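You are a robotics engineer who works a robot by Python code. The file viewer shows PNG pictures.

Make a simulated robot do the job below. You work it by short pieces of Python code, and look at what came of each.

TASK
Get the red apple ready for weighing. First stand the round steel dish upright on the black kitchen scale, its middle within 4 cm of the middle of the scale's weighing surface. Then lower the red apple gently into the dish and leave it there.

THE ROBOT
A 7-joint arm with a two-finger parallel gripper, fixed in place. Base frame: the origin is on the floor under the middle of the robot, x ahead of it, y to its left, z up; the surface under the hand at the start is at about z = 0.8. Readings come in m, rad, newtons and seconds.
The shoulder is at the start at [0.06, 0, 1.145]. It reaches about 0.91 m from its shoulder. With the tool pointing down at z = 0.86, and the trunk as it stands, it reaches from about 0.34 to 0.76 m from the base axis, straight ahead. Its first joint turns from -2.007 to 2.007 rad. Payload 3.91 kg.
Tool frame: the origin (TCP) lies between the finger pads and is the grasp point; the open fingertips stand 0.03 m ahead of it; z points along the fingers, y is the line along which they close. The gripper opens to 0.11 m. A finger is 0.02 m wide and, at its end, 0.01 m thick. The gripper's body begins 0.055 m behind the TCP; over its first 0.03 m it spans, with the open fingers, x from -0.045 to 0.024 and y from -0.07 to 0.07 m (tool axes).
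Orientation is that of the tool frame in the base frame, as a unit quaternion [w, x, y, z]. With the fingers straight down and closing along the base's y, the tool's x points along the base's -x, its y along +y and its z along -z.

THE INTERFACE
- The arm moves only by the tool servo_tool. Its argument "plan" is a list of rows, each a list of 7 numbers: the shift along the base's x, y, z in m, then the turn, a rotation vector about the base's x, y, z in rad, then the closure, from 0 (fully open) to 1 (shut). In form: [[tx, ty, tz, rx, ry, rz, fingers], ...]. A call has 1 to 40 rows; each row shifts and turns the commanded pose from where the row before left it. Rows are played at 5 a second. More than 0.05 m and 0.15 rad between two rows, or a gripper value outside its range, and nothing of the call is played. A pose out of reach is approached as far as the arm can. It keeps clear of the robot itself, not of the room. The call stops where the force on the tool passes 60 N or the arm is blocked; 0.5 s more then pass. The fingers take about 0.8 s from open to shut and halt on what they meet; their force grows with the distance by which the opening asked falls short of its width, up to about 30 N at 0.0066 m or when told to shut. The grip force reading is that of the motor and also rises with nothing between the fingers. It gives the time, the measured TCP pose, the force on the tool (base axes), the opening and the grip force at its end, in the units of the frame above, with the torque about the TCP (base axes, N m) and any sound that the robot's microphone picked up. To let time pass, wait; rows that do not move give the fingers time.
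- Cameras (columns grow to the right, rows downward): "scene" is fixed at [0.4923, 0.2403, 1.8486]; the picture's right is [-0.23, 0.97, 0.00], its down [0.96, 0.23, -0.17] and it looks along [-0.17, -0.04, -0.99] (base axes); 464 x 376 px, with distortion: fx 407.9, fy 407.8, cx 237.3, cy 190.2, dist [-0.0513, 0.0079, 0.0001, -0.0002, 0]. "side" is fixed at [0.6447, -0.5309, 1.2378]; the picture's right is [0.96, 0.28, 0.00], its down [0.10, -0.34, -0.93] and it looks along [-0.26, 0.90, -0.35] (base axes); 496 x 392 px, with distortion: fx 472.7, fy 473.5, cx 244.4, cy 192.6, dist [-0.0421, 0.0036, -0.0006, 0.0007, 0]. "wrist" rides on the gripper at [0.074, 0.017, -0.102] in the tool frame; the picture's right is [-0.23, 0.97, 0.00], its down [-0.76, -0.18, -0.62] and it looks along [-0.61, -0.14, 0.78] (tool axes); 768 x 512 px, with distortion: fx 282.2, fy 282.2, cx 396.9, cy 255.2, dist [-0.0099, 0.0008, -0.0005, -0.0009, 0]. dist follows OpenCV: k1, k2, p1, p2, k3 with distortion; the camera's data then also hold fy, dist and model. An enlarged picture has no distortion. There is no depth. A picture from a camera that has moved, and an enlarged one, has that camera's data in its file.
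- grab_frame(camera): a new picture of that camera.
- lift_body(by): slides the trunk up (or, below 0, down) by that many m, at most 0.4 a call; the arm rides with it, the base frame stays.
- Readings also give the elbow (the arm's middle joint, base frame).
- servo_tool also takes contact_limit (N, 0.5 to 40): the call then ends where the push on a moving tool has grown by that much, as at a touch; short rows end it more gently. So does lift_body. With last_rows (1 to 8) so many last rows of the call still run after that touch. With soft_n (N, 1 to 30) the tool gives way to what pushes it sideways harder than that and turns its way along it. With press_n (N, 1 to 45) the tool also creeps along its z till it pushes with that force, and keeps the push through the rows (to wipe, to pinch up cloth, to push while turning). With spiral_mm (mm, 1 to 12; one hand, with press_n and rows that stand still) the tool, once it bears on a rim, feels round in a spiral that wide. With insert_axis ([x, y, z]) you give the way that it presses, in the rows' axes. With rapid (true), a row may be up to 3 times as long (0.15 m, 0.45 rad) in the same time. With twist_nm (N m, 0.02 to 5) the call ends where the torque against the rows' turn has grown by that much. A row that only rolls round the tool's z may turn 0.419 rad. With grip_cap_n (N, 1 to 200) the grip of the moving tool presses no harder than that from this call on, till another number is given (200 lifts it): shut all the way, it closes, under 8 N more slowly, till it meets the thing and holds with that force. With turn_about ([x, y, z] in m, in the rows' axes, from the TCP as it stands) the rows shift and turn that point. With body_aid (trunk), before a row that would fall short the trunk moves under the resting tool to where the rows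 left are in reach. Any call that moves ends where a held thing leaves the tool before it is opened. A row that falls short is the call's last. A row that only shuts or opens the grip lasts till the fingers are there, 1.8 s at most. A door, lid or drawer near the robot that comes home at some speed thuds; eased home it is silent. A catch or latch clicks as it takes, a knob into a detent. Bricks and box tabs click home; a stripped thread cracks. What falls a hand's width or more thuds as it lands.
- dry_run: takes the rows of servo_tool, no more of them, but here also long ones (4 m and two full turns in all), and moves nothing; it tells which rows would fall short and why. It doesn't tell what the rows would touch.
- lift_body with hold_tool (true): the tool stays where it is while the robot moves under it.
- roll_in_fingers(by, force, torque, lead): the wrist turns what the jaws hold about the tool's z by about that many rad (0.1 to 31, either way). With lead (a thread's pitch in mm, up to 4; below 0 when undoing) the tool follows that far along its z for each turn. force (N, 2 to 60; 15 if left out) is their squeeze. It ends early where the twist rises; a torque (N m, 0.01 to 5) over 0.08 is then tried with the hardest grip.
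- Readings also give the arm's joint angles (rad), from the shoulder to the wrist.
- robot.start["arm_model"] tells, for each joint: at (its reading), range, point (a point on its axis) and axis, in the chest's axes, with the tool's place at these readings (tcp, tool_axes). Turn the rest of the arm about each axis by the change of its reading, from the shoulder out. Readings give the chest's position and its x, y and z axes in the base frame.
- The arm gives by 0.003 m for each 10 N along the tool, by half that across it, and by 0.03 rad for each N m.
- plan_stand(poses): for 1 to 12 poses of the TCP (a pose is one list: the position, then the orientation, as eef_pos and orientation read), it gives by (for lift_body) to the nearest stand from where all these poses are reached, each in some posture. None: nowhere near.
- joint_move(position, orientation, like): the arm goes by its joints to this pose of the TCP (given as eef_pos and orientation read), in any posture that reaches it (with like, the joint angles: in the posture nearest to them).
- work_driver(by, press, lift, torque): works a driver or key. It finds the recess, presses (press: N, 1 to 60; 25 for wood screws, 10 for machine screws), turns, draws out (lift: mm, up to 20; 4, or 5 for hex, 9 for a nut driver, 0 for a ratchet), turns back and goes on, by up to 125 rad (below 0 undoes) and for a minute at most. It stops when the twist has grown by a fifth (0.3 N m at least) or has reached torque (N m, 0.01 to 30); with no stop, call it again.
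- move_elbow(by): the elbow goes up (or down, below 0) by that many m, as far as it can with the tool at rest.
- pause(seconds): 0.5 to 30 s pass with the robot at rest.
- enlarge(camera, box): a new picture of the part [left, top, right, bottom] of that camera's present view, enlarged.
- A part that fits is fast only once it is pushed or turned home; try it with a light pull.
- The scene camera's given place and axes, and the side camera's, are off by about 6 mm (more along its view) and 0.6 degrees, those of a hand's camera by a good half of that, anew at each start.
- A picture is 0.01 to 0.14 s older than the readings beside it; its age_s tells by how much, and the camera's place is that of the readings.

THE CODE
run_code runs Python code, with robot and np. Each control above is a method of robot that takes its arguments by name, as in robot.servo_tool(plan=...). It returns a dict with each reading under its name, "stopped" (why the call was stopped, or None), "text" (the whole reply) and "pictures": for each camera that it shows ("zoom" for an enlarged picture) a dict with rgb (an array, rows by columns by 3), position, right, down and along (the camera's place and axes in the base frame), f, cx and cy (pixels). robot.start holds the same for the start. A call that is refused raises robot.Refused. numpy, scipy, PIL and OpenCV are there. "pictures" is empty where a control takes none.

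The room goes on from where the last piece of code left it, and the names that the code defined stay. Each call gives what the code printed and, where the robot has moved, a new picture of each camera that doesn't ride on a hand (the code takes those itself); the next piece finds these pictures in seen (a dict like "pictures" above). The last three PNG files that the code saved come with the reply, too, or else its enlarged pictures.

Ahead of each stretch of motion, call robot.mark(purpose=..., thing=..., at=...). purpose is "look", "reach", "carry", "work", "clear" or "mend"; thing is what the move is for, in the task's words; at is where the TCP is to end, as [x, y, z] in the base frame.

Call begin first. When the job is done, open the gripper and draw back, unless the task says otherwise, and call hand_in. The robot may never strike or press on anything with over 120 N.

Request:
begin()

```text
The code runs in /workdir/runs/start0.
clock: 0.0
eef_pos: [0.4781, 0.2439, 1.1266]
orientation: [0.0, 0.0, 1.0, 0.0]
wrist_force: [0.6, 0.5, 0.1]
torque: [0.02, 0.04, -0.02]
gripper_width: 0.1101
grip_force: 0.1
joint angles: [-0.688, 0.466, -0.223, 1.714, 0.12, 0.976, 0.419]
elbow: [0.2243, 0.1251, 1.4771]
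trunk travel left (down, up): [-0.73, 0.26]
chest position: [0.0009, -0.0008, 1.1446]
chest axes: [[1.0, 0.0004, -0.0002], [-0.0004, 1.0, -0.0001], [0.0002, 0.0001, 1.0]]
at 0 s; pictures: scene, side
```

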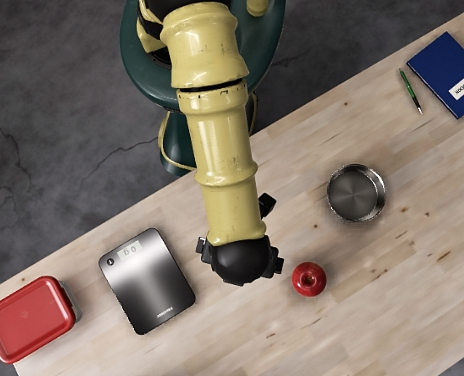

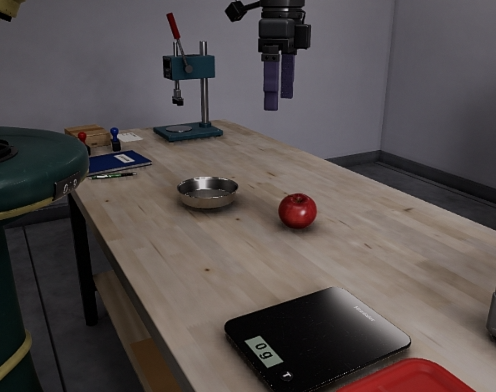

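```python
from PIL import Image
import cv2
print(robot.start.keys())
for k,v in robot.start['pictures'].items():
    print(k,{a:b for a,b in v.items() if a!='rgb'})
print(robot.start['arm_model'])
Z={}
def zoom(name,cam,box):
    r=robot.enlarge(camera=cam,box=box)
    p=r['pictures']['zoom']; Z[name]=p
    Image.fromarray(p['rgb']).save(name+'.png')
    print(name,p['rgb'].shape,{a:b for a,b in p.items() if a!='rgb'})
    return p
zoom('sc_dish','scene',[316,153,396,233])
zoom('sd_dish','side',[168,155,248,235])
r=robot.grab_frame(camera='wrist'); p=r['pictures']['wrist']; Z['w0']=p
Image.fromarray(p['rgb']).save('w0.png');print({a:b for a,b in p.items() if a!='rgb'})
```

```text
dict_keys(['stopped', 'text', 'clock', 'eef_pos', 'orientation', 'wrist_force', 'torque', 'gripper_width', 'grip_force', 'joint angles', 'elbow', 'trunk travel left (down, up)', 'chest position', 'chest axes', 'pictures', 'arm_model'])
scene {'position': array([0.4923, 0.2403, 1.8486]), 'right': array([-0.231,  0.973,  0.   ]), 'down': array([ 0.9587,  0.2276, -0.1708]), 'along': array([-0.1662, -0.0394, -0.9853]), 'f': 407.9, 'cx': 237.3, 'cy': 190.2, 'fy': 407.8, 'dist': array([-0.0513,  0.0079,  0.0001, -0.0002,  0.    ]), 'model': 'radial', 'age_s': 0.092}
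wrist {'position': array([0.4034, 0.2595, 1.2282]), 'right': array([ 2.254e-01,  9.742e-01, -1.000e-04]), 'down': array([ 0.763 , -0.1765,  0.6219]), 'along': array([ 0.6058, -0.1402, -0.7831]), 'f': 282.2, 'cx': 396.9, 'cy': 255.2, 'fy': 282.2, 'dist': array([-0.0099,  0.0008, -0.0005, -0.0009,  0.    ]), 'model': 'radial', 'age_s': 0.065}
side {'position': array([ 0.6447, -0.5309,  1.2378]), 'right': array([0.9598, 0.2806, 0.    ]), 'down': array([ 0.0996, -0.3406, -0.9349]), 'along': array([-0.2624,  0.8974, -0.3548]), 'f': 472.7, 'cx': 244.4, 'cy': 192.6, 'fy': 473.5, 'dist': array([-0.0421,  0.0036, -0.0006,  0.0007,  0.    ]), 'model': 'radial', 'age_s': 0.085}
{'at': [-0.68783, 0.46565, -0.2234, 1.71322, 0.1206, 0.97634, 0.4194], 'range': [[-1.95477, 1.95477], [-0.31416, 2.70526], [-2.56563, 2.56563], [0.03491, 2.56563], [-2.86234, 2.86234], [-2.00713, 2.00713], [-3.00197, 3.00197]], 'point': [[0.0598, -0.0001, -0.0998], [0.0598, -0.0001, 0.0002], [0.1002, 0.0331, 0.1044], [0.2251, 0.1249, 0.331], [0.3177, 0.1712, 0.306], [0.4779, 0.2427, 0.1874], [0.4779, 0.2428, 0.1174]], 'axis': [[0.0002, 0.0001, -1.0], [-0.6349, 0.7726, 0.0], [0.3467, 0.285, 0.8936], [-0.4661, 0.8791, -0.0995], [0.7565, 0.3377, -0.56], [-0.4075, 0.9132, 0.0002], [0.0, 0.0002, -1.0]], 'slides': [False, False, False, False, False, False, False], 'tcp': [0.4779, 0.2428, -0.0176], 'tool_axes': [[-1.0, -0.0004, 0.0], [-0.0004, 1.0, 0.0002], [0.0, 0.0002, -1.0]]}
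sc_dish (380, 464, 3) {'position': array([0.4923, 0.2403, 1.8486]), 'right': array([-0.231,  0.973,  0.   ]), 'down': array([ 0.9587,  0.2276, -0.1708]), 'along': array([-0.1662, -0.0394, -0.9853]), 'f': 1921.7, 'cx': -330.9, 'cy': 176.8, 'age_s': 0.092}
sd_dish (388, 496, 3) {'position': array([ 0.6447, -0.5309,  1.2378]), 'right': array([0.9598, 0.2806, 0.    ]), 'down': array([ 0.0996, -0.3406, -0.9349]), 'along': array([-0.2624,  0.8974, -0.3548]), 'f': 2291.9, 'cx': 424.8, 'cy': 182.1, 'age_s': 0.085}
{'position': array([0.4034, 0.2595, 1.2282]), 'right': array([ 2.254e-01,  9.742e-01, -1.000e-04]), 'down': array([ 0.763 , -0.1765,  0.6219]), 'along': array([ 0.6058, -0.1402, -0.7831]), 'f': 282.2, 'cx': 396.9, 'cy': 255.2, 'fy': 282.2, 'dist': array([-0.0099,  0.0008, -0.0005, -0.0009,  0.    ]), 'model': 'radial', 'age_s': 0.065}
at 0 s; pictures: sc_dish.png, sd_dish.png, w0.png
```

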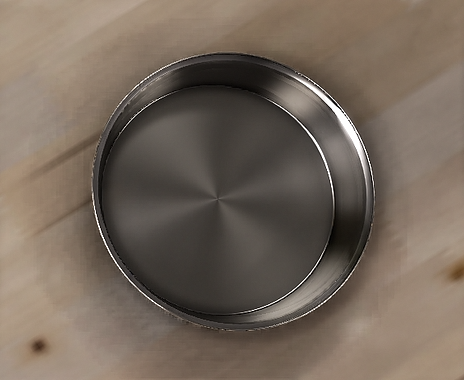

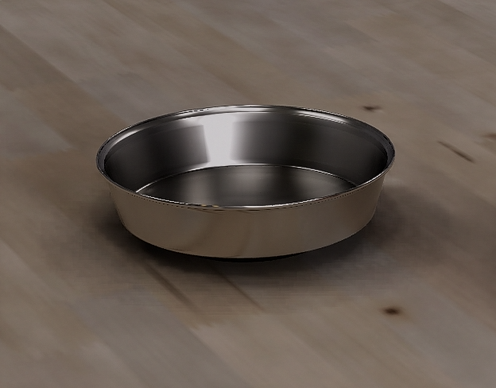

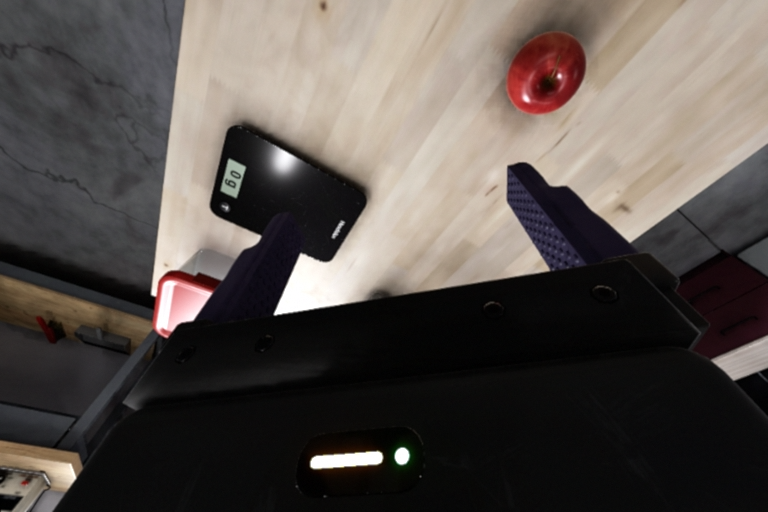

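```python
zoom('sc_scale','scene',[82,220,212,340])
zoom('sd_scale','side',[215,255,420,392])
zoom('w_scale','wrist',[195,110,385,275])
```

```text
sc_scale (380, 464, 3) {'position': array([0.4923, 0.2403, 1.8486]), 'right': array([-0.231,  0.973,  0.   ]), 'down': array([ 0.9587,  0.2276, -0.1708]), 'along': array([-0.1662, -0.0394, -0.9853]), 'f': 1270.4, 'cx': 516.5, 'cy': -93.1, 'age_s': 0.092}
sd_scale (388, 496, 3) {'position': array([ 0.6447, -0.5309,  1.2378]), 'right': array([0.9598, 0.2806, 0.    ]), 'down': array([ 0.0996, -0.3406, -0.9349]), 'along': array([-0.2624,  0.8974, -0.3548]), 'f': 1129.7, 'cx': 70.9, 'cy': -100.2, 'age_s': 0.085}
w_scale (512, 768, 3) {'position': array([0.4034, 0.2595, 1.2282]), 'right': array([ 2.254e-01,  9.742e-01, -1.000e-04]), 'down': array([ 0.763 , -0.1765,  0.6219]), 'along': array([ 0.6058, -0.1402, -0.7831]), 'f': 871.4, 'cx': 715.3, 'cy': 450.3, 'age_s': 0.065}
at 0 s; pictures: sc_scale.png, sd_scale.png, w_scale.png
```

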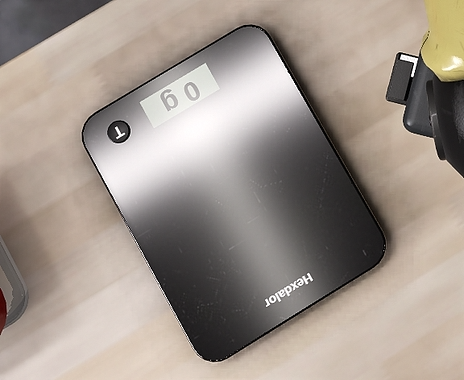

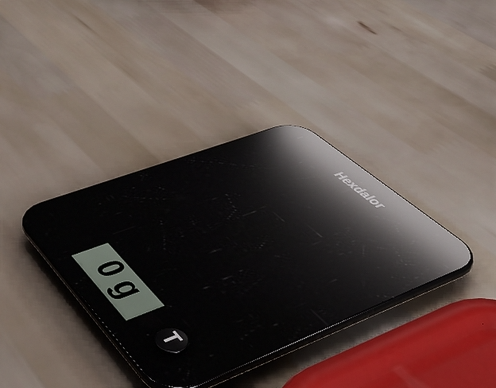

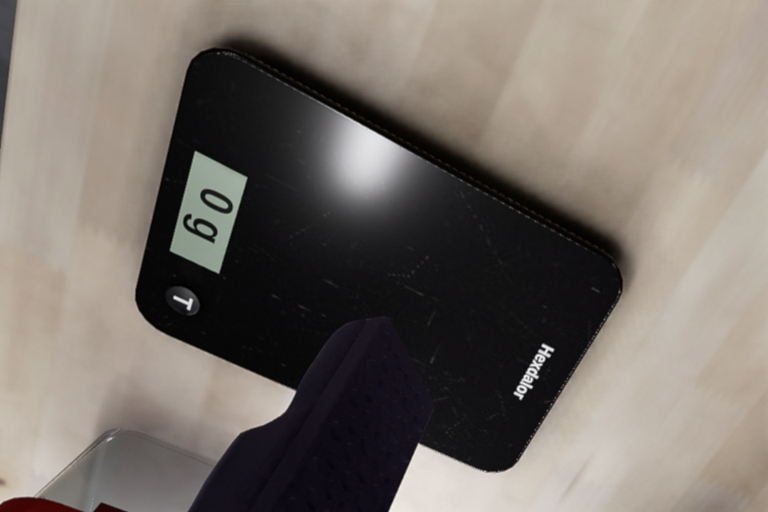

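```python
zoom('sc_apple','scene',[270,246,350,312])
zoom('sd_apple','side',[256,178,340,244])
zoom('w_apple','wrist',[480,20,615,125])
```

```text
sc_apple (380, 464, 3) {'position': array([0.4923, 0.2403, 1.8486]), 'right': array([-0.231,  0.973,  0.   ]), 'down': array([ 0.9587,  0.2276, -0.1708]), 'along': array([-0.1662, -0.0394, -0.9853]), 'f': 2315.7, 'cx': -183.7, 'cy': -317.2, 'age_s': 0.092}
sd_apple (388, 496, 3) {'position': array([ 0.6447, -0.5309,  1.2378]), 'right': array([0.9598, 0.2806, 0.    ]), 'down': array([ 0.0996, -0.3406, -0.9349]), 'along': array([-0.2624,  0.8974, -0.3548]), 'f': 2777.0, 'cx': -67.7, 'cy': 85.4, 'age_s': 0.085}
w_apple (512, 768, 3) {'position': array([0.4034, 0.2595, 1.2282]), 'right': array([ 2.254e-01,  9.742e-01, -1.000e-04]), 'down': array([ 0.763 , -0.1765,  0.6219]), 'along': array([ 0.6058, -0.1402, -0.7831]), 'f': 1345.7, 'cx': -342.3, 'cy': 1134.3, 'age_s': 0.065}
at 0 s; pictures: sc_apple.png, sd_apple.png, w_apple.png
```

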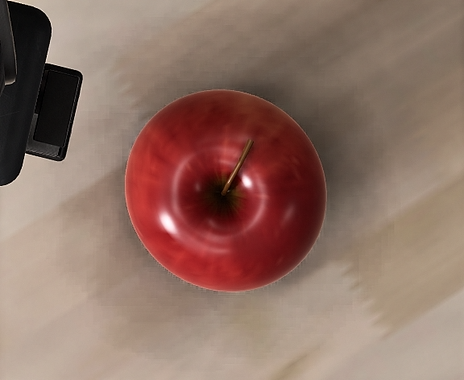

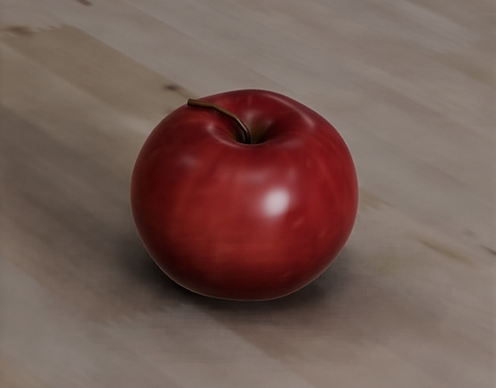

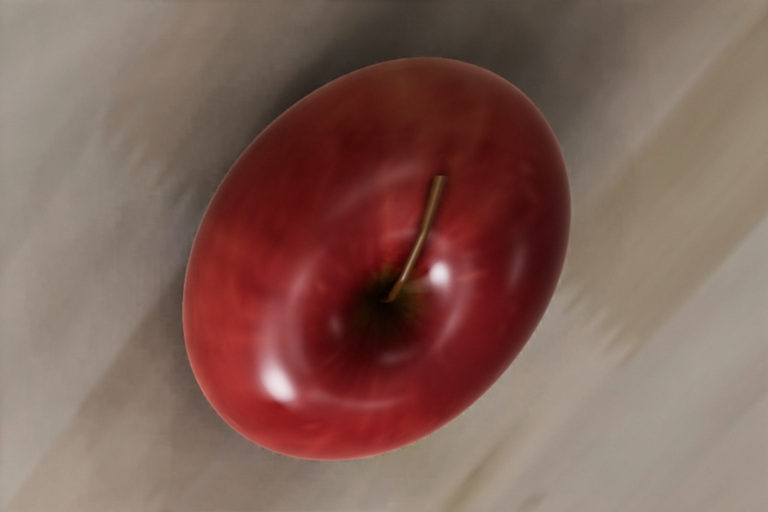

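```python
np.set_printoptions(precision=4,suppress=True)
def ray(p,u,v):
    if 'dist' in p:
        K=np.array([[p['f'],0,p['cx']],[0,p.get('fy',p['f']),p['cy']],[0,0,1]])
        x,y=cv2.undistortPoints(np.array([[[u,v]]],float),K,np.array(p['dist']))[0,0]
    else: x,y=(u-p['cx'])/p['f'],(v-p['cy'])/p['f']
    d=p['along']+x*p['right']+y*p['down']
    return np.array(p['position']),d/np.linalg.norm(d)
def atz(p,u,v,z):
    o,d=ray(p,u,v); return o+d*(z-o[2])/d[2]
def tri(*obs):
    A=np.zeros((3,3));b=np.zeros(3);rs=[]
    for n,u,v in obs:
        o,d=ray(Z[n],u,v);M=np.eye(3)-np.outer(d,d);A+=M;b+=M@o;rs.append((o,M))
    x=np.linalg.solve(A,b)
    return x,np.array([np.linalg.norm(M@(x-o)) for o,M in rs])
def proj(p,X):
    X=np.atleast_2d(X)-p['position']
    x=X@p['right']/(X@p['along']);y=X@p['down']/(X@p['along'])
    if 'dist' in p:
        k1,k2,p1,p2,k3=p['dist'];r2=x*x+y*y;s=1+k1*r2+k2*r2*r2
        x,y=x*s+2*p1*x*y+p2*(r2+2*x*x),y*s+p1*(r2+2*y*y)+2*p2*x*y
    return np.c_[x*p['f']+p['cx'],y*p.get('fy',p['f'])+p['cy']]
print('T',tri(('sc_scale',118.5,131.5),('sd_scale',172,338),('w_scale',182,300)))
for a,b,c in [((139.5,101),(127,320),(170,250)),((206,63),(107,243),(195,151)),((220,91),(164,305),(247,177))]:
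    pass
# display corners
D=[((206,63),(72,255),(195,151)),((220,91),(108,243),(247,177)),((154,128),(164,305),(219,273)),((139.5,101),(127,320),(170,250))]
for a,b,c in D:
    print(tri(('sc_scale',*a),('sd_scale',*b),('w_scale',*c)), tri(('sc_scale',*a),('sd_scale',*b))[0],tri(('sd_scale',*b),('w_scale',*c))[0])
print('logo',tri(('sc_scale',289,290),('sd_scale',360,190),('w_scale',533,372)))
print('stem tip',tri(('sc_apple',250,141),('sd_apple',189,102),('w_apple',440,177)))
print('apple',tri(('sc_apple',226,190),('sd_apple',244,195),('w_apple',372,265)))
print('dish rim',tri(('sc_dish',233,191),('sd_dish',245.5,155)))
print('knot',tri(('sc_dish',39,346),('sd_dish',392,311)))
for z in (0.82,):
  for n,pts in [('sc_scale',[(73,118),(257,14),(397,257),(208,372)]),('w_scale',[(200,32),(128,316),(503,487),(637,266)])]:
    P=np.array([atz(Z[n],*q,z) for q in pts]);print(n,P,P.mean(0))
```

```text
T (array([ 0.5642, -0.0682,  0.8161]), array([0.005 , 0.0013, 0.0048]))
(array([ 0.4952, -0.0157,  0.8139]), array([0.0054, 0.0011, 0.0048])) [ 0.4978 -0.0162  0.8159] [ 0.4923 -0.0149  0.8138]
(array([0.513 , 0.0011, 0.8134]), array([0.0066, 0.0017, 0.0054])) [0.5158 0.0006 0.8156] [0.5095 0.002  0.8134]
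(array([ 0.555 , -0.0419,  0.8136]), array([0.0052, 0.0014, 0.0045])) [ 0.5573 -0.0424  0.8161] [ 0.5522 -0.0407  0.8134]
(array([ 0.5378, -0.059 ,  0.8137]), array([0.0046, 0.0012, 0.0046])) [ 0.5401 -0.0596  0.8162] [ 0.5352 -0.0577  0.8134]
logo (array([0.6516, 0.0963, 0.8125]), array([0.0048, 0.0018, 0.0047]))
stem tip (array([0.4666, 0.4228, 0.8639]), array([0.0067, 0.0014, 0.0055]))
apple (array([0.4882, 0.4242, 0.8281]), array([0.0072, 0.0013, 0.0064]))
dish rim (array([0.2553, 0.493 , 0.8375]), array([0.0046, 0.0046]))
knot (array([0.3558, 0.4159, 0.7968]), array([0.0039, 0.0039]))
sc_scale [[ 0.5671 -0.106   0.82  ]
 [ 0.453   0.015   0.82  ]
 [ 0.6116  0.1723  0.82  ]
 [ 0.7288  0.0515  0.82  ]] [0.5901 0.0332 0.82  ]
w_scale [[ 0.4435  0.0211  0.82  ]
 [ 0.5596 -0.0979  0.82  ]
 [ 0.7178  0.0519  0.82  ]
 [ 0.5927  0.1745  0.82  ]] [0.5784 0.0374 0.82  ]
at 0 s; pictures: none, as the robot has not moved
```

```python
zoom('sd_grip','side',[205,0,355,120])
zoom('sc_grip','scene',[180,185,300,295])
zoom('sd_dish2','side',[60,110,260,260])
```

```text
sd_grip (388, 496, 3) {'position': array([ 0.6447, -0.5309,  1.2378]), 'right': array([0.9598, 0.2806, 0.    ]), 'down': array([ 0.0996, -0.3406, -0.9349]), 'along': array([-0.2624,  0.8974, -0.3548]), 'f': 1511.1, 'cx': 133.3, 'cy': 619.7, 'age_s': 0.085}
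sc_grip (380, 464, 3) {'position': array([0.4923, 0.2403, 1.8486]), 'right': array([-0.231,  0.973,  0.   ]), 'down': array([ 0.9587,  0.2276, -0.1708]), 'along': array([-0.1662, -0.0394, -0.9853]), 'f': 1404.0, 'cx': 222.6, 'cy': 17.7, 'age_s': 0.092}
sd_dish2 (388, 496, 3) {'position': array([ 0.6447, -0.5309,  1.2378]), 'right': array([0.9598, 0.2806, 0.    ]), 'down': array([ 0.0996, -0.3406, -0.9349]), 'along': array([-0.2624,  0.8974, -0.3548]), 'f': 1163.0, 'cx': 457.4, 'cy': 212.6, 'age_s': 0.085}
at 0 s; pictures: sd_grip.png, sc_grip.png, sd_dish2.png
```

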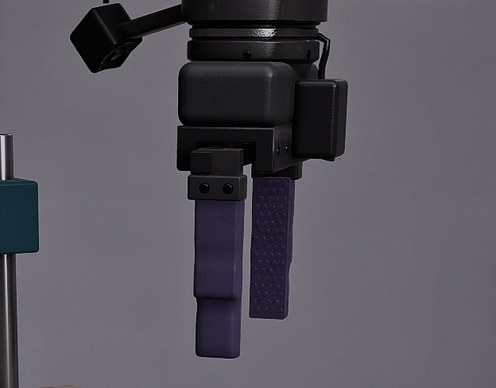

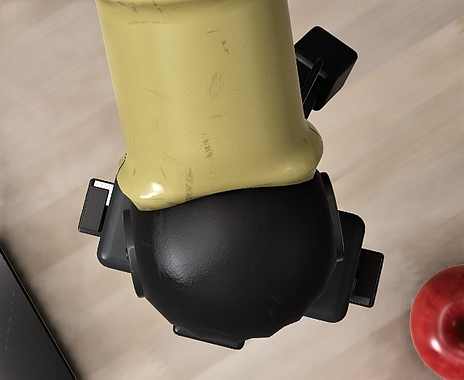

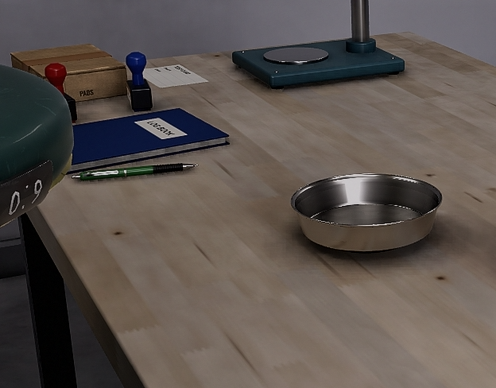

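```python
from scipy.optimize import least_squares
from scipy.spatial.transform import Rotation as Rot
print(proj(Z['sd_grip'],[[0.4781,0.2989,1.0966],[0.4781,0.1789,1.0966]]))
print(proj(Z['w0'],[[0.4681,0.2989,1.0966],[0.4881,0.2989,1.0966],[0.4681,0.1889,1.0966],[0.4881,0.1889,1.0966]]))
print(proj(Z['sc_grip'],[[0.4781,0.2439+0.07,1.18],[0.4781,0.2439-0.07,1.18],[0.4781,0.2439,1.18],[0.4781,0.2439,1.332]]))
def adj(p,e):
    q=dict(p);R=Rot.from_rotvec(e[3:]).as_matrix()
    q['position']=p['position']+e[:3]
    for k in('right','down','along'):q[k]=R@p[k]
    return q
def cid(n): return {'sc':0,'sd':1}.get(n[:2],2)
pts=[[('sc_scale',118.5,131.5),('sd_scale',172,338),('w_scale',182,300)]]
pts+=[[('sc_scale',*a),('sd_scale',*b),('w_scale',*c)] for a,b,c in D]
pts+=[[('sc_scale',289,290),('sd_scale',360,190),('w_scale',533,372)],
[('sc_apple',250,141),('sd_apple',189,102),('w_apple',440,177)],
[('sc_dish',39,346),('sd_dish',392,311)],
[('sc_dish',459,272),('sd_dish',370,108)]]
X0=np.array([tri(*o)[0] for o in pts]);print(X0)
known=[('sd_grip',267,318,[0.4781,0.2989,1.0966],2),('sd_grip',216,357,[0.4781,0.1789,1.0966],2),('sc_grip',230.5,242.5,[0.4781,0.2439,1.185],3)]
def res(x):
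    E=x[:18].reshape(3,6);X=x[18:].reshape(-1,3);r=[]
    for i,s in enumerate((1,1,0.55)): r+=list(E[i,:3]/(0.005*s))+list(E[i,3:]/(0.007*s))
    for P,o in zip(X,pts):
        for n,u,v in o: r+=list((proj(adj(Z[n],E[cid(n)]),P)[0]-(u,v))/(1.2 if 'dish' not in n else 2.5))
    for n,u,v,P,s in known: r+=list((proj(adj(Z[n],E[cid(n)]),np.array(P))[0]-(u,v))/s)
    r+=list((X[1:6,2]-X[1:6,2].mean())/0.0003);r.append((X[7,2]-X[8,2])/0.0003)
    return np.array(r)
s=least_squares(res,np.r_[np.zeros(18),X0.ravel()],x_scale=0.001)
E=s.x[:18].reshape(3,6);print(E);print(s.x[18:].reshape(-1,3));print(s.fun)
A={n:adj(p,E[cid(n)]) for n,p in Z.items()}
```

```text
[[264.7509 318.3448]
 [214.4954 358.4513]]
[[505.8969 174.0027]
 [505.6052 209.4529]
 [296.4331 218.0803]
 [311.5675 247.0208]]
[[382.3458 267.9734]
 [ 92.8774 198.4929]
 [237.0077 233.0882]
 [241.2285 224.8876]]
[[ 0.5642 -0.0682  0.8161]
 [ 0.4952 -0.0157  0.8139]
 [ 0.513   0.0011  0.8134]
 [ 0.555  -0.0419  0.8136]
 [ 0.5378 -0.059   0.8137]
 [ 0.6516  0.0963  0.8125]
 [ 0.4666  0.4228  0.8639]
 [ 0.3558  0.4159  0.7968]
 [ 0.2731  0.6249  0.8218]]
[[-0.0034 -0.0002  0.0039  0.0029  0.0031  0.0002]
 [-0.0019  0.0038  0.0093 -0.0127 -0.0053  0.0003]
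 [ 0.0025  0.0003 -0.0002  0.0002 -0.0038  0.0008]]
[[ 0.5632 -0.0661  0.8173]
 [ 0.4943 -0.0143  0.8144]
 [ 0.5117  0.0025  0.8143]
 [ 0.5541 -0.04    0.8144]
 [ 0.5369 -0.0571  0.8144]
 [ 0.6505  0.0978  0.8142]
 [ 0.4655  0.426   0.8594]
 [ 0.3521  0.4169  0.7975]
 [ 0.2627  0.6422  0.7978]]
[-0.6827 -0.0492  0.7748  0.4164  0.4417  0.0333 -0.3713  0.7683  1.8689
 -1.8109 -0.757   0.0419  0.8946  0.1251 -0.0816  0.0608 -0.987   0.2095
  0.2034  0.5252 -0.6577  0.0914  0.0634  0.3396 -0.5168  0.1386  0.2307
  0.1385  0.2026 -0.4994 -0.3276 -1.5581  0.5528 -0.239   0.2706  0.328
  0.2811  0.4352  0.188   0.2903 -0.1935 -0.3943  0.3479  1.3042 -0.603
  0.3371 -0.1062 -0.2151 -0.365   0.3693 -1.0577 -0.591   0.0986  0.8495
  0.2348 -1.9382  1.9017 -0.0342 -0.1246 -0.0725 -2.4237 -0.7268  0.8072
 -4.9081  2.2606  3.6664 -4.0545  5.8816 -0.2439 -1.3145  0.0934  0.6652
  0.1118  0.3945  0.1556 -0.1304  0.1744  0.1912 -0.3908 -1.0476]
at 0 s; pictures: none, as the robot has not moved
```

```python
pts=pts[:8];X0=X0[:8]
def res(x):
    E=x[:18].reshape(3,6);X=x[18:].reshape(-1,3);r=[]
    for i,s in enumerate((1,1,0.55)): r+=list(E[i,:3]/(0.005*s))+list(E[i,3:]/(0.007*s))
    for P,o in zip(X,pts):
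        for n,u,v in o: r+=list((proj(adj(Z[n],E[cid(n)]),P)[0]-(u,v))/(1.2 if 'dish' not in n else 2.5))
    for n,u,v,P,s in known: r+=list((proj(adj(Z[n],E[cid(n)]),np.array(P))[0]-(u,v))/s)
    r+=list((X[1:6,2]-X[1:6,2].mean())/0.0003)
    return np.array(r)
s=least_squares(res,np.r_[np.zeros(18),X0.ravel()],x_scale=0.001)
E=s.x[:18].reshape(3,6);print(E);print(s.x[18:].reshape(-1,3));print(s.fun)
A={n:adj(p,E[cid(n)]) for n,p in Z.items()}
rim={'sc_dish':[(92,190),(222,53),(374,195),(238,331),(131,94),(330,95),(333,291),(134,291)],'sd_dish':[(96,160),(245,105),(395,153),(240,210),(150,198),(340,193),(150,119),(340,115)]}
def rr(x):
    r=[]
    th=np.linspace(0,2*np.pi,3000)
    C=np.c_[x[0]+x[3]*np.cos(th),x[1]+x[3]*np.sin(th),th*0+x[2]]
    for n,ps in rim.items():
        uv=proj(A[n],C)
        for q in ps:r.append(np.min(np.linalg.norm(uv-q,axis=1)))
    return r
s2=least_squares(rr,[0.255,0.493,0.8375,0.075],x_scale=0.001,diff_step=1e-4,loss='soft_l1');print(s2.x,s2.fun)
dc=s2.x
def circ(c,r,z):
    th=np.linspace(0,2*np.pi,90);return np.c_[c[0]+r*np.cos(th),c[1]+r*np.sin(th),th*0+z]
ims=[]
for n in('sc_dish','sd_dish'):
    im=cv2.resize(A[n]['rgb'],None,fx=2,fy=2,interpolation=cv2.INTER_CUBIC)
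    im=(255*(im/255.)**0.7).astype(np.uint8)
    for r_,z,col in((dc[3],dc[2],(0,255,0)),(0.063,0.806,(255,0,0)),(0.045,0.797,(0,0,255))):
        for u,v in proj(A[n],circ(dc,r_,z)):cv2.circle(im,(int(2*u+1),int(2*v+1)),1,col,-1)
    Image.fromarray(im).save(n+'_o.png')
for n,u,v in(('sc_dish',218,199),):
    for z in (0.8,0.805,0.81):print(atz(A[n],u,v,z))
```

```text
[[-0.0014  0.0014  0.0021  0.0005  0.0062  0.0043]
 [-0.0014  0.0007 -0.0021  0.0019 -0.0008 -0.0001]
 [ 0.0027  0.0005  0.0001  0.0002 -0.0025 -0.0002]]
[[ 0.5629 -0.0668  0.8165]
 [ 0.494  -0.0147  0.814 ]
 [ 0.5114  0.0022  0.814 ]
 [ 0.5537 -0.0405  0.814 ]
 [ 0.5366 -0.0576  0.814 ]
 [ 0.6497  0.0977  0.8139]
 [ 0.4648  0.4239  0.8644]
 [ 0.3504  0.4189  0.7954]]
[-0.2829  0.2818  0.4267  0.0711  0.8834  0.6202 -0.2704  0.148  -0.4115
  0.2747 -0.1181 -0.0124  0.9934  0.176   0.0306  0.0547 -0.6501 -0.0501
  0.073   0.081  -0.284   0.0483  0.0858  0.2147 -0.2427  0.0449  0.0514
  0.2497  0.2087 -0.275  -0.0894 -1.6169  0.5333 -0.081   0.2457  0.4077
  0.2112  0.1213  0.4804  0.0412 -0.3275 -0.3547  0.302   0.9765 -0.4635
  0.0802 -0.2013 -0.0164 -0.4267  0.4182 -0.525  -0.3227  0.1136  0.1326
  0.0878 -0.2182  0.145   0.0002 -0.025   0.03    0.0012  0.0495 -0.0426
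 -0.0038 -0.2624 -0.1733  0.203   0.1307  0.1112  0.424   0.1743 -0.0822
  0.0362  0.0248 -0.1531]
[0.2496 0.4957 0.8376 0.0756] [0.419  0.4192 0.1018 0.2265 2.7918 0.6349 2.6967 3.5665 0.4535 0.6535
 0.0536 2.5834 0.2515 0.6596 0.6962 0.1709]
[0.2476 0.4982 0.8   ]
[0.2487 0.497  0.805 ]
[0.2499 0.4958 0.81  ]
at 0 s; pictures: sc_dish_o.png, sd_dish_o.png
```

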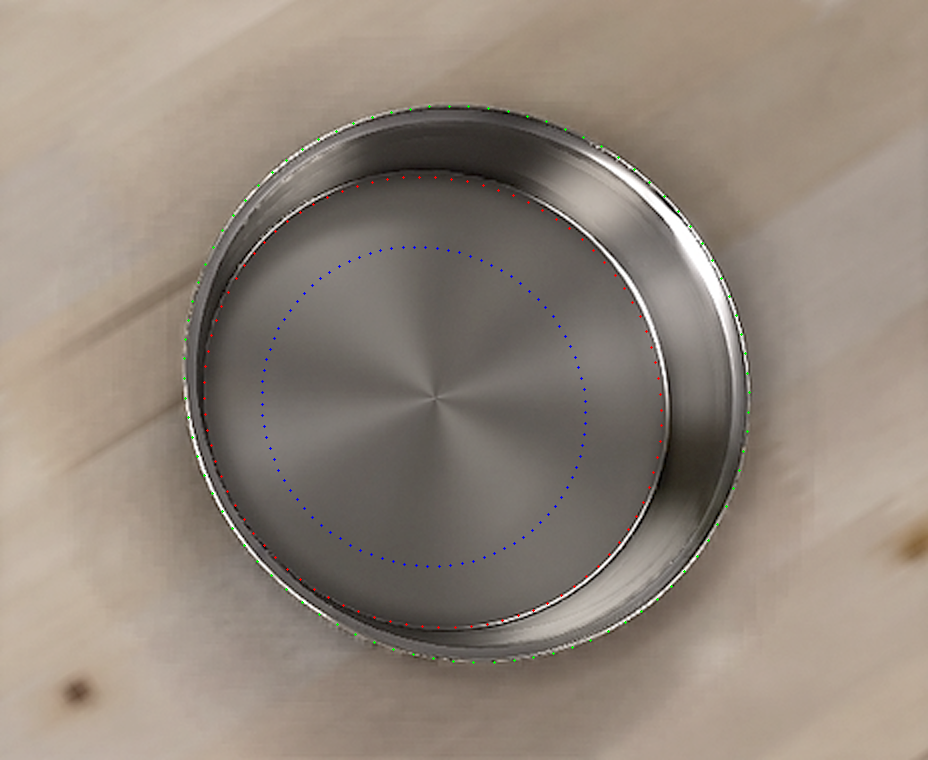

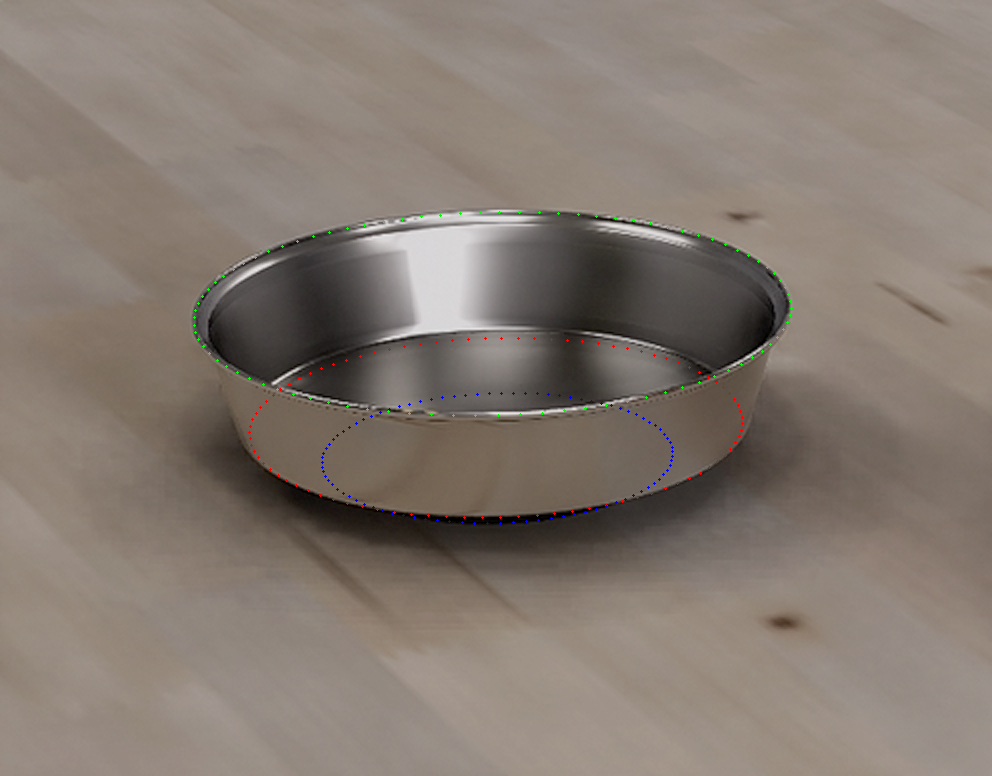

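```python
from scipy.interpolate import BSpline
S=dict(robot.start)
def q2R(q): return Rot.from_quat([q[1],q[2],q[3],q[0]])
R0=q2R([0,0,1,0])
def rows(ctrl,R1,g0,g1,n,p0=None,Ra=None,gspan=(0,1),rspan=(0,1)):
    p0=np.array(S['eef_pos']) if p0 is None else np.array(p0)
    Ra=q2R(S['orientation']) if Ra is None else Ra
    C=np.array([p0]+[np.array(c,float) for c in ctrl]);k=min(3,len(C)-1)
    t=np.r_[[0]*k,np.linspace(0,1,len(C)-k+1),[1]*k]
    P=BSpline(t,C,k)(np.linspace(0,1,500));L=np.r_[0,np.cumsum(np.linalg.norm(np.diff(P,axis=0),axis=1))]
    u=np.linspace(0,1,n+1);u=u*u*(3-2*u)
    Q=np.array([np.interp(u*L[-1],L,P[:,i]) for i in range(3)]).T
    rv=(R1*Ra.inv()).as_rotvec()
    ur=np.clip((u-rspan[0])/(rspan[1]-rspan[0]),0,1);ug=np.clip((u-gspan[0])/(gspan[1]-gspan[0]),0,1)
    out=[list(map(float,[*(Q[i+1]-Q[i]),*(rv*(ur[i+1]-ur[i])),g0+(g1-g0)*ug[i+1]])) for i in range(n)]
    assert max(np.linalg.norm(r[:3]) for r in out)<0.05
    return out
def go(plan,**kw):
    global S
    S=robot.servo_tool(plan=plan,**kw);print(S['text']);return S
tilt=np.radians(14)
Rd=Rot.from_rotvec([-tilt,0,0])*R0
ax=Rd.apply([0,0,1]);print(ax)
G=np.array([dc[0],dc[1]+0.074,0.844])
pre=G-0.06*ax
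pl=rows([pre-0.12*ax,pre],Rd,0,0.55,18,rspan=(0,0.9))
for n,ps in [('sc_scale',[(73,118),(257,14),(397,257),(208,372)]),('w_scale',[(200,32),(128,316),(503,487),(637,266)])]:
    P=np.array([atz(A[n],*q,0.814) for q in ps]);print(n,P.mean(0))
Pl=np.array([0.591,0.043+0.074,0.862])
print(robot.dry_run(plan=pl+[[*(G-pre),0,0,0,.55]]+rows([G+[0,0,0.13],Pl+[0,0,0.12],Pl],Rd,1,1,21,p0=G,Ra=Rd))['text'])
```

```text
[ 0.     -0.2419 -0.9703]
sc_scale [0.5839 0.034  0.814 ]
w_scale [0.585  0.0344 0.814 ]
every row is in reach
at 0 s; pictures: scene, side
```

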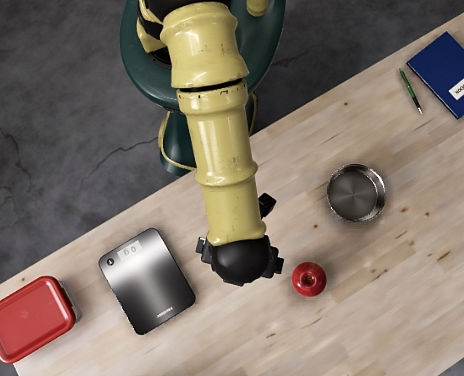

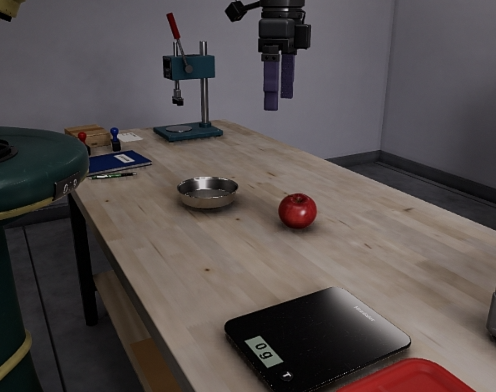

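```python
print('press at',atz(robot.start['pictures']['side'],195,138,0.797))
robot.mark(purpose='reach',thing='round steel dish',at=G.tolist())
go(pl)
def wrist(name):
    p=robot.grab_frame(camera='wrist')['pictures']['wrist'];Z[name]=p;return p
def over(p,circs,name,s=1):
    im=cv2.resize(p['rgb'],None,fx=s,fy=s,interpolation=cv2.INTER_CUBIC).copy()
    for C,col in circs:
        for u,v in proj(p,C):cv2.circle(im,(int(round(s*(u+.5)-.5)),int(round(s*(v+.5)-.5))),1,col,-1)
    Image.fromarray(im).save(name+'.png')
p=wrist('w1')
over(p,[(circ(dc,dc[3],dc[2]),(0,255,0)),(circ(dc,0.064,0.808),(255,0,0))],'w1',1.5)
zoom('sd_1','side',[150,100,270,220])
```

```text
press at [-0.0236  1.089   0.797 ]
clock: 4.3
eef_pos: [0.2496, 0.5831, 0.9026]
orientation: [0.0, 0.0, 0.993, -0.122]
wrist_force: [-0.5, -0.4, 0.4]
torque: [-0.01, 0.02, 0.01]
gripper_width: 0.0496
grip_force: 0.0
joint angles: [-1.34, 1.236, -0.155, 0.911, 0.08, 1.234, 1.236]
elbow: [0.1505, 0.3695, 1.2357]
joints allow a turn about the tool's z of: [2.094, -4.712]
trunk travel left (down, up): [-0.73, 0.26]
chest position: [-0.0011, -0.0003, 1.1442]
chest axes: [[1.0, 0.0007, 0.0001], [-0.0007, 1.0, -0.0001], [-0.0001, 0.0001, 1.0]]
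sd_1 (388, 496, 3) {'position': array([ 0.6447, -0.5309,  1.2378]), 'right': array([0.9598, 0.2806, 0.    ]), 'down': array([ 0.0996, -0.3406, -0.9349]), 'along': array([-0.2624,  0.8974, -0.3548]), 'f': 1525.8, 'cx': 359.5, 'cy': 299.2, 'age_s': 0.066}
at 4 s; pictures: scene, side, w1.png, sd_1.png
```

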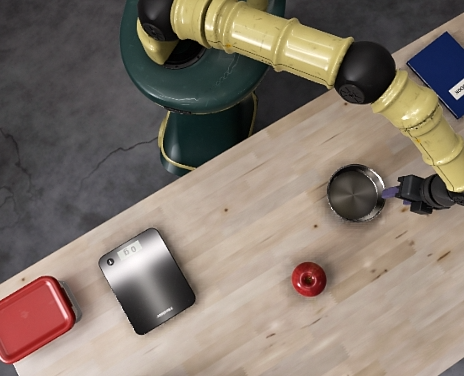

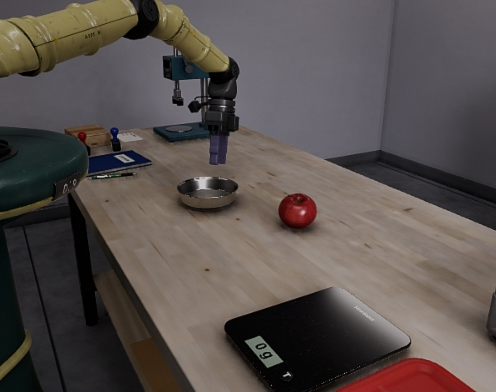

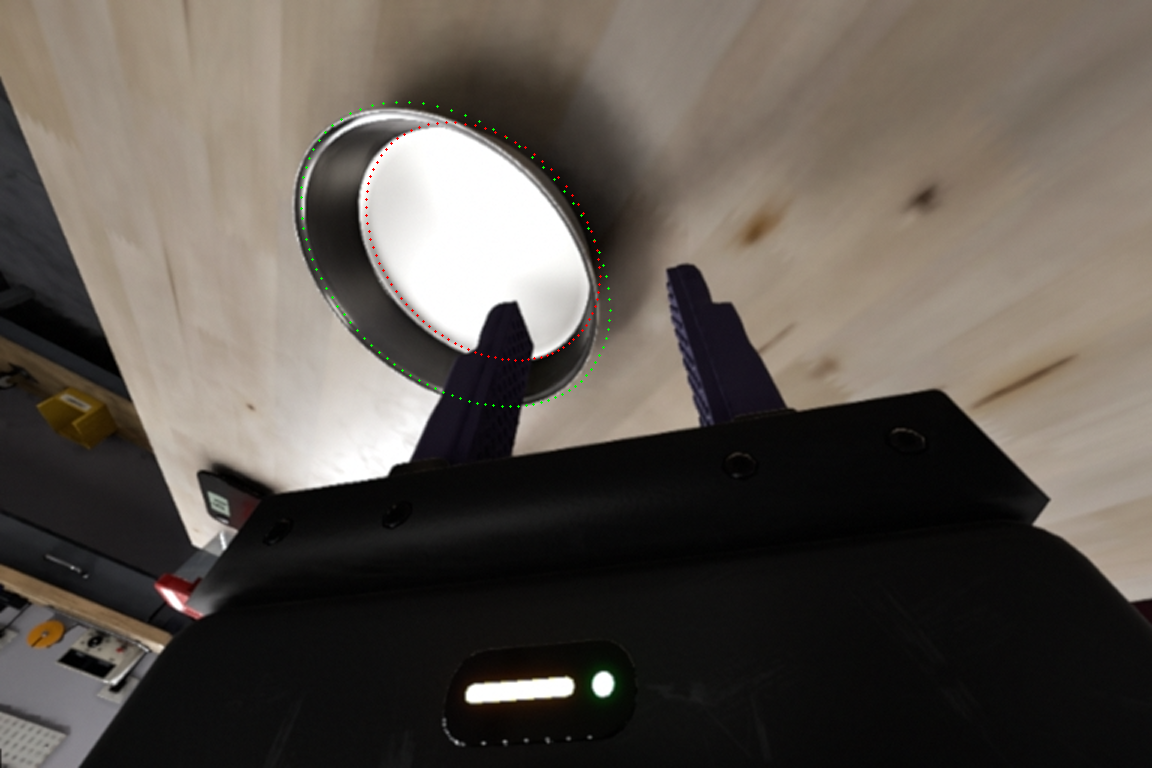

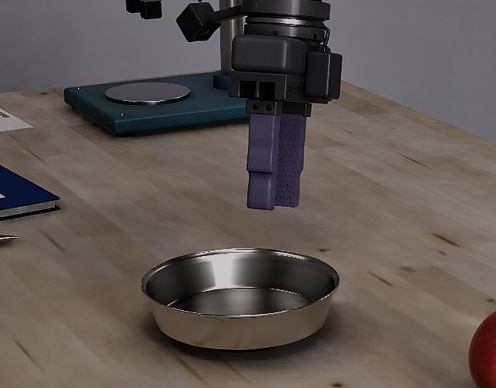

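```python
def fing(S):
    R=q2R(S['orientation']);w=S['gripper_width']/2;L=[]
    for sy in(-1,1):
        for sx in(-1,1):
            for z in np.linspace(-0.03,0.03,7):L.append([sx*0.01,sy*w,z])
            L.append([sx*0.01,sy*(w+0.01),0.03])
    return R.apply(L)+S['eef_pos']
p=zoom('w1z','wrist',[185,55,545,295])
over(p,[(fing(S),(0,255,255))],'w1z',1.5)
over(adj(Z['sd_1'],E[1]),[(fing(S),(0,255,255))],'sd_1',2)
p=zoom('sc_1','scene',[350,155,440,230])
over(adj(p,E[0]),[(fing(S),(0,255,255))],'sc_1',2)
```

```text
w1z (512, 768, 3) {'position': array([0.1763, 0.624 , 0.9955]), 'right': array([ 0.2273,  0.9447, -0.2364]), 'down': array([ 0.7608, -0.0208,  0.6487]), 'along': array([ 0.6078, -0.3272, -0.7234]), 'f': 597.7, 'cx': 451.5, 'cy': 426.9, 'age_s': 0.08}
sc_1 (380, 464, 3) {'position': array([0.4923, 0.2403, 1.8486]), 'right': array([-0.231,  0.973,  0.   ]), 'down': array([ 0.9587,  0.2276, -0.1708]), 'along': array([-0.1662, -0.0394, -0.9853]), 'f': 2039.5, 'cx': -564.6, 'cy': 178.3, 'age_s': 0.073}
at 4 s; pictures: w1z.png, sd_1.png, sc_1.png
```

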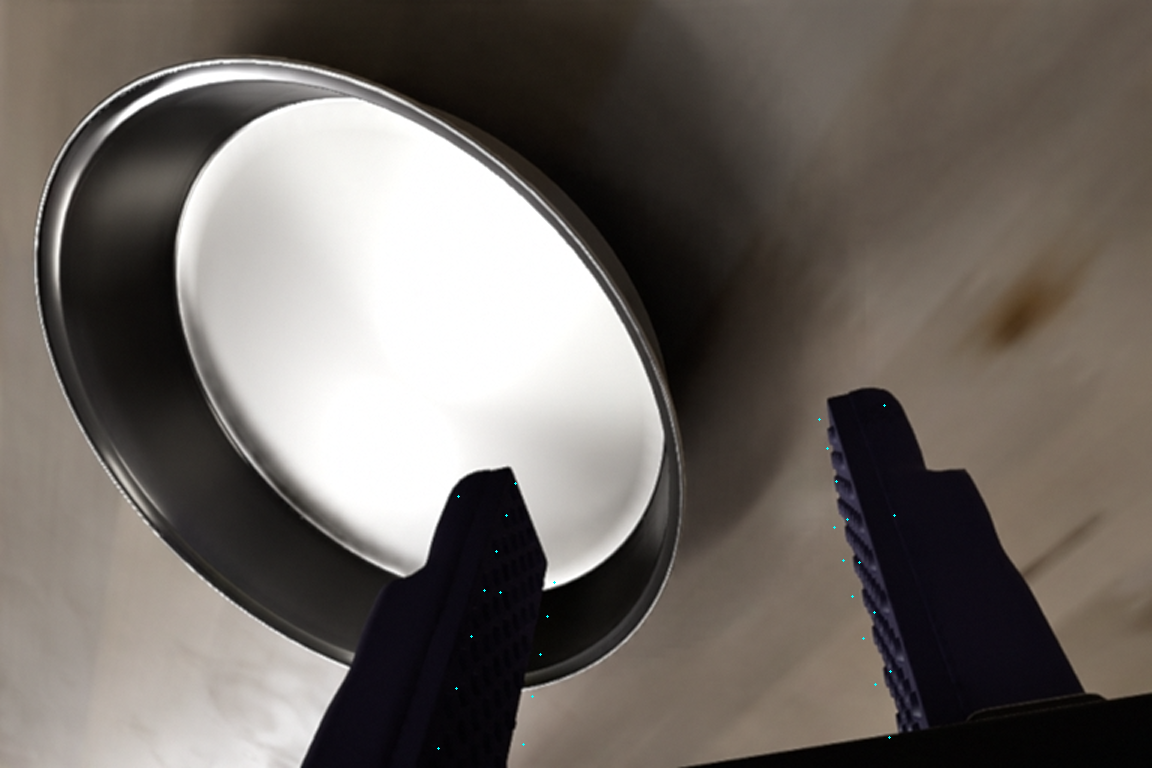

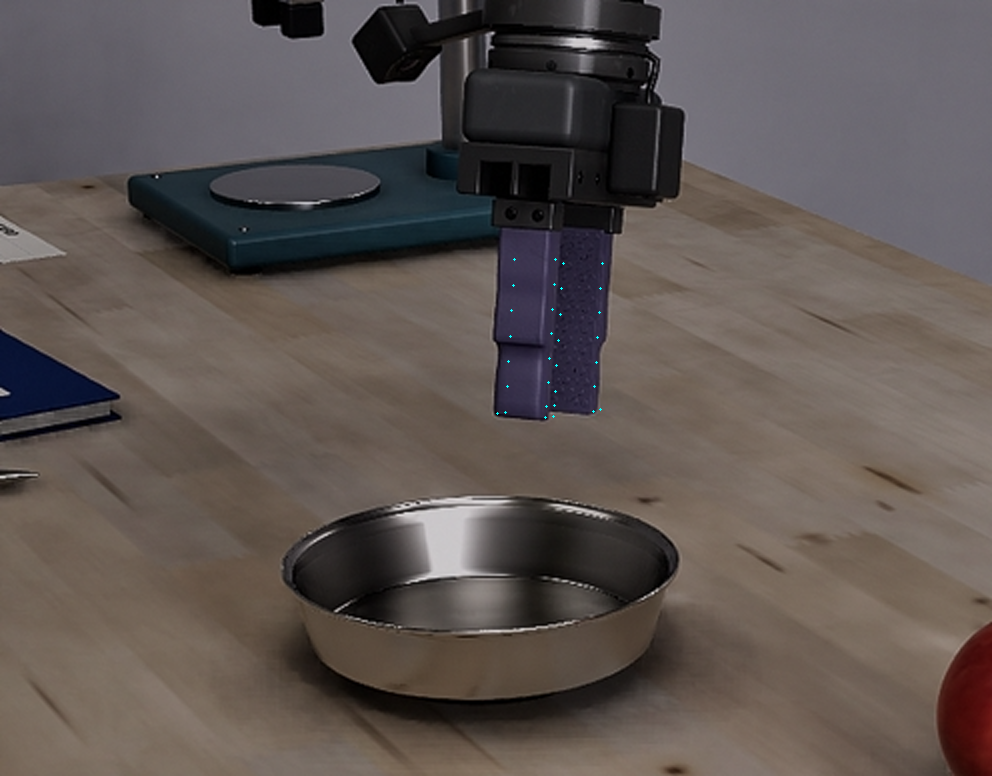

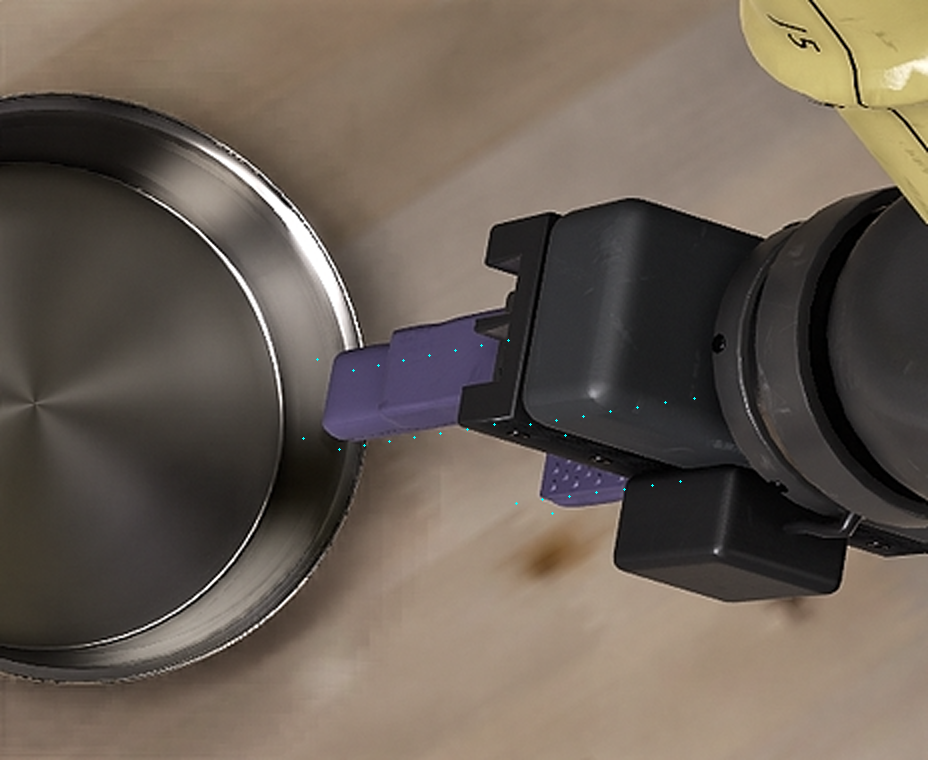

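```python
def wadj(p,S):
    R=q2R(S['orientation'])*R0.inv()
    return adj(p,np.r_[R.apply([0.003,-0.0005,0.0005]),R.apply(E[2,3:])])
A['w1z']=wadj(Z['w1z'],S)
print(proj(A['w1z'],fing(S)[[14,30]])*1.5)
rim={'w1z':np.array([(35,260),(62,147),(130,84),(240,57),(350,76),(684,490),(662,594),(600,660),(540,686),(300,645),(200,578),(110,475),(55,362)])/1.5}
s3=least_squares(rr,dc,x_scale=0.001,diff_step=1e-4,loss='soft_l1');print(s3.x,s3.fun)
s4=least_squares(lambda x:rr([*x,0.0756]),dc[:3],x_scale=0.001,diff_step=1e-4,loss='soft_l1');print(s4.x,s4.fun)
rim={'w1z':np.array([(176,260),(200,172),(260,117),(330,98),(200,375),(270,478),(370,558),(590,570),(645,505)])/1.5}
s5=least_squares(lambda x:rr([*s4.x[:2],*x]),[0.808,0.064],x_scale=0.001,diff_step=1e-4,loss='soft_l1');print(s5.x,s5.fun)
```

```text
[[511.5108 462.8086]
 [818.2025 396.2348]]
[0.253  0.4923 0.8412 0.0744] [0.4108 0.5386 0.5185 0.3419 0.3988 0.4658 0.3289 0.52   0.0983 0.5952
 1.5826 0.2918 1.4594]
[0.2542 0.4903 0.8387] [0.39   0.5488 0.5215 0.3253 0.3844 0.4562 0.3564 0.4917 0.0785 0.6219
 1.607  0.3185 1.4371]
[0.808  0.0641] [0.7362 1.1575 0.0739 0.4061 0.1117 1.8135 0.4779 0.5492 2.3814]
at 4 s; pictures: none, as the robot has not moved
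```

```python
dc=np.array([0.253,0.4908,0.8385,0.0756])
G=np.array([dc[0],dc[1]+0.074,0.845])
robot.mark(purpose='reach',thing='round steel dish',at=G.tolist())
go(rows([G],Rd,0.55,0.72,6))
if not S['stopped'] and np.linalg.norm(S['wrist_force'])<4:
    go([[0,0,0,0,0,0,0.87],[0,0,0,0,0,0,1]])
p=wrist('w2');over(wadj(p,S),[(circ(dc,dc[3],dc[2]),(0,255,0))],'w2',1.5)
p=zoom('sd_2','side',[168,155,248,235])
```

```text
clock: 6.0
eef_pos: [0.2527, 0.5641, 0.8444]
orientation: [0.0, 0.0, 0.992, -0.124]
wrist_force: [0.4, 0.4, -0.5]
torque: [-0.04, 0.0, 0.05]
gripper_width: 0.0323
grip_force: 0.1
joint angles: [-1.332, 1.293, -0.15, 0.988, 0.082, 1.103, 1.229]
elbow: [0.1591, 0.3692, 1.2163]
joints allow a turn about the tool's z of: [2.094, -4.712]
trunk travel left (down, up): [-0.73, 0.26]
chest position: [0.0003, -0.0, 1.1449]
chest axes: [[1.0, -0.0006, -0.0001], [0.0006, 1.0, -0.0002], [0.0001, 0.0002, 1.0]]
clock: 6.9
eef_pos: [0.2524, 0.5647, 0.8477]
orientation: [-0.001, 0.0, 0.991, -0.134]
wrist_force: [0.1, 0.5, 5.1]
mean force: [0.31, -0.6, 2.55]
torque: [-0.75, -0.04, 0.0]
gripper_width: 0.0036
grip_force: 29.8
joint angles: [-1.333, 1.299, -0.154, 0.969, 0.079, 1.136, 1.23]
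elbow: [0.1578, 0.3729, 1.2138]
joints allow a turn about the tool's z of: [2.094, -4.712]
trunk travel left (down, up): [-0.73, 0.26]
chest position: [-0.0, -0.0001, 1.1449]
chest axes: [[1.0, -0.0001, 0.0], [0.0001, 1.0, -0.0001], [0.0, 0.0001, 1.0]]
sd_2 (388, 496, 3) {'position': array([ 0.6447, -0.5309,  1.2378]), 'right': array([0.9598, 0.2806, 0.    ]), 'down': array([ 0.0996, -0.3406, -0.9349]), 'along': array([-0.2624,  0.8974, -0.3548]), 'f': 2291.9, 'cx': 424.8, 'cy': 182.1, 'age_s': 0.092}
at 7 s; pictures: scene, side, w2.png, sd_2.png
```

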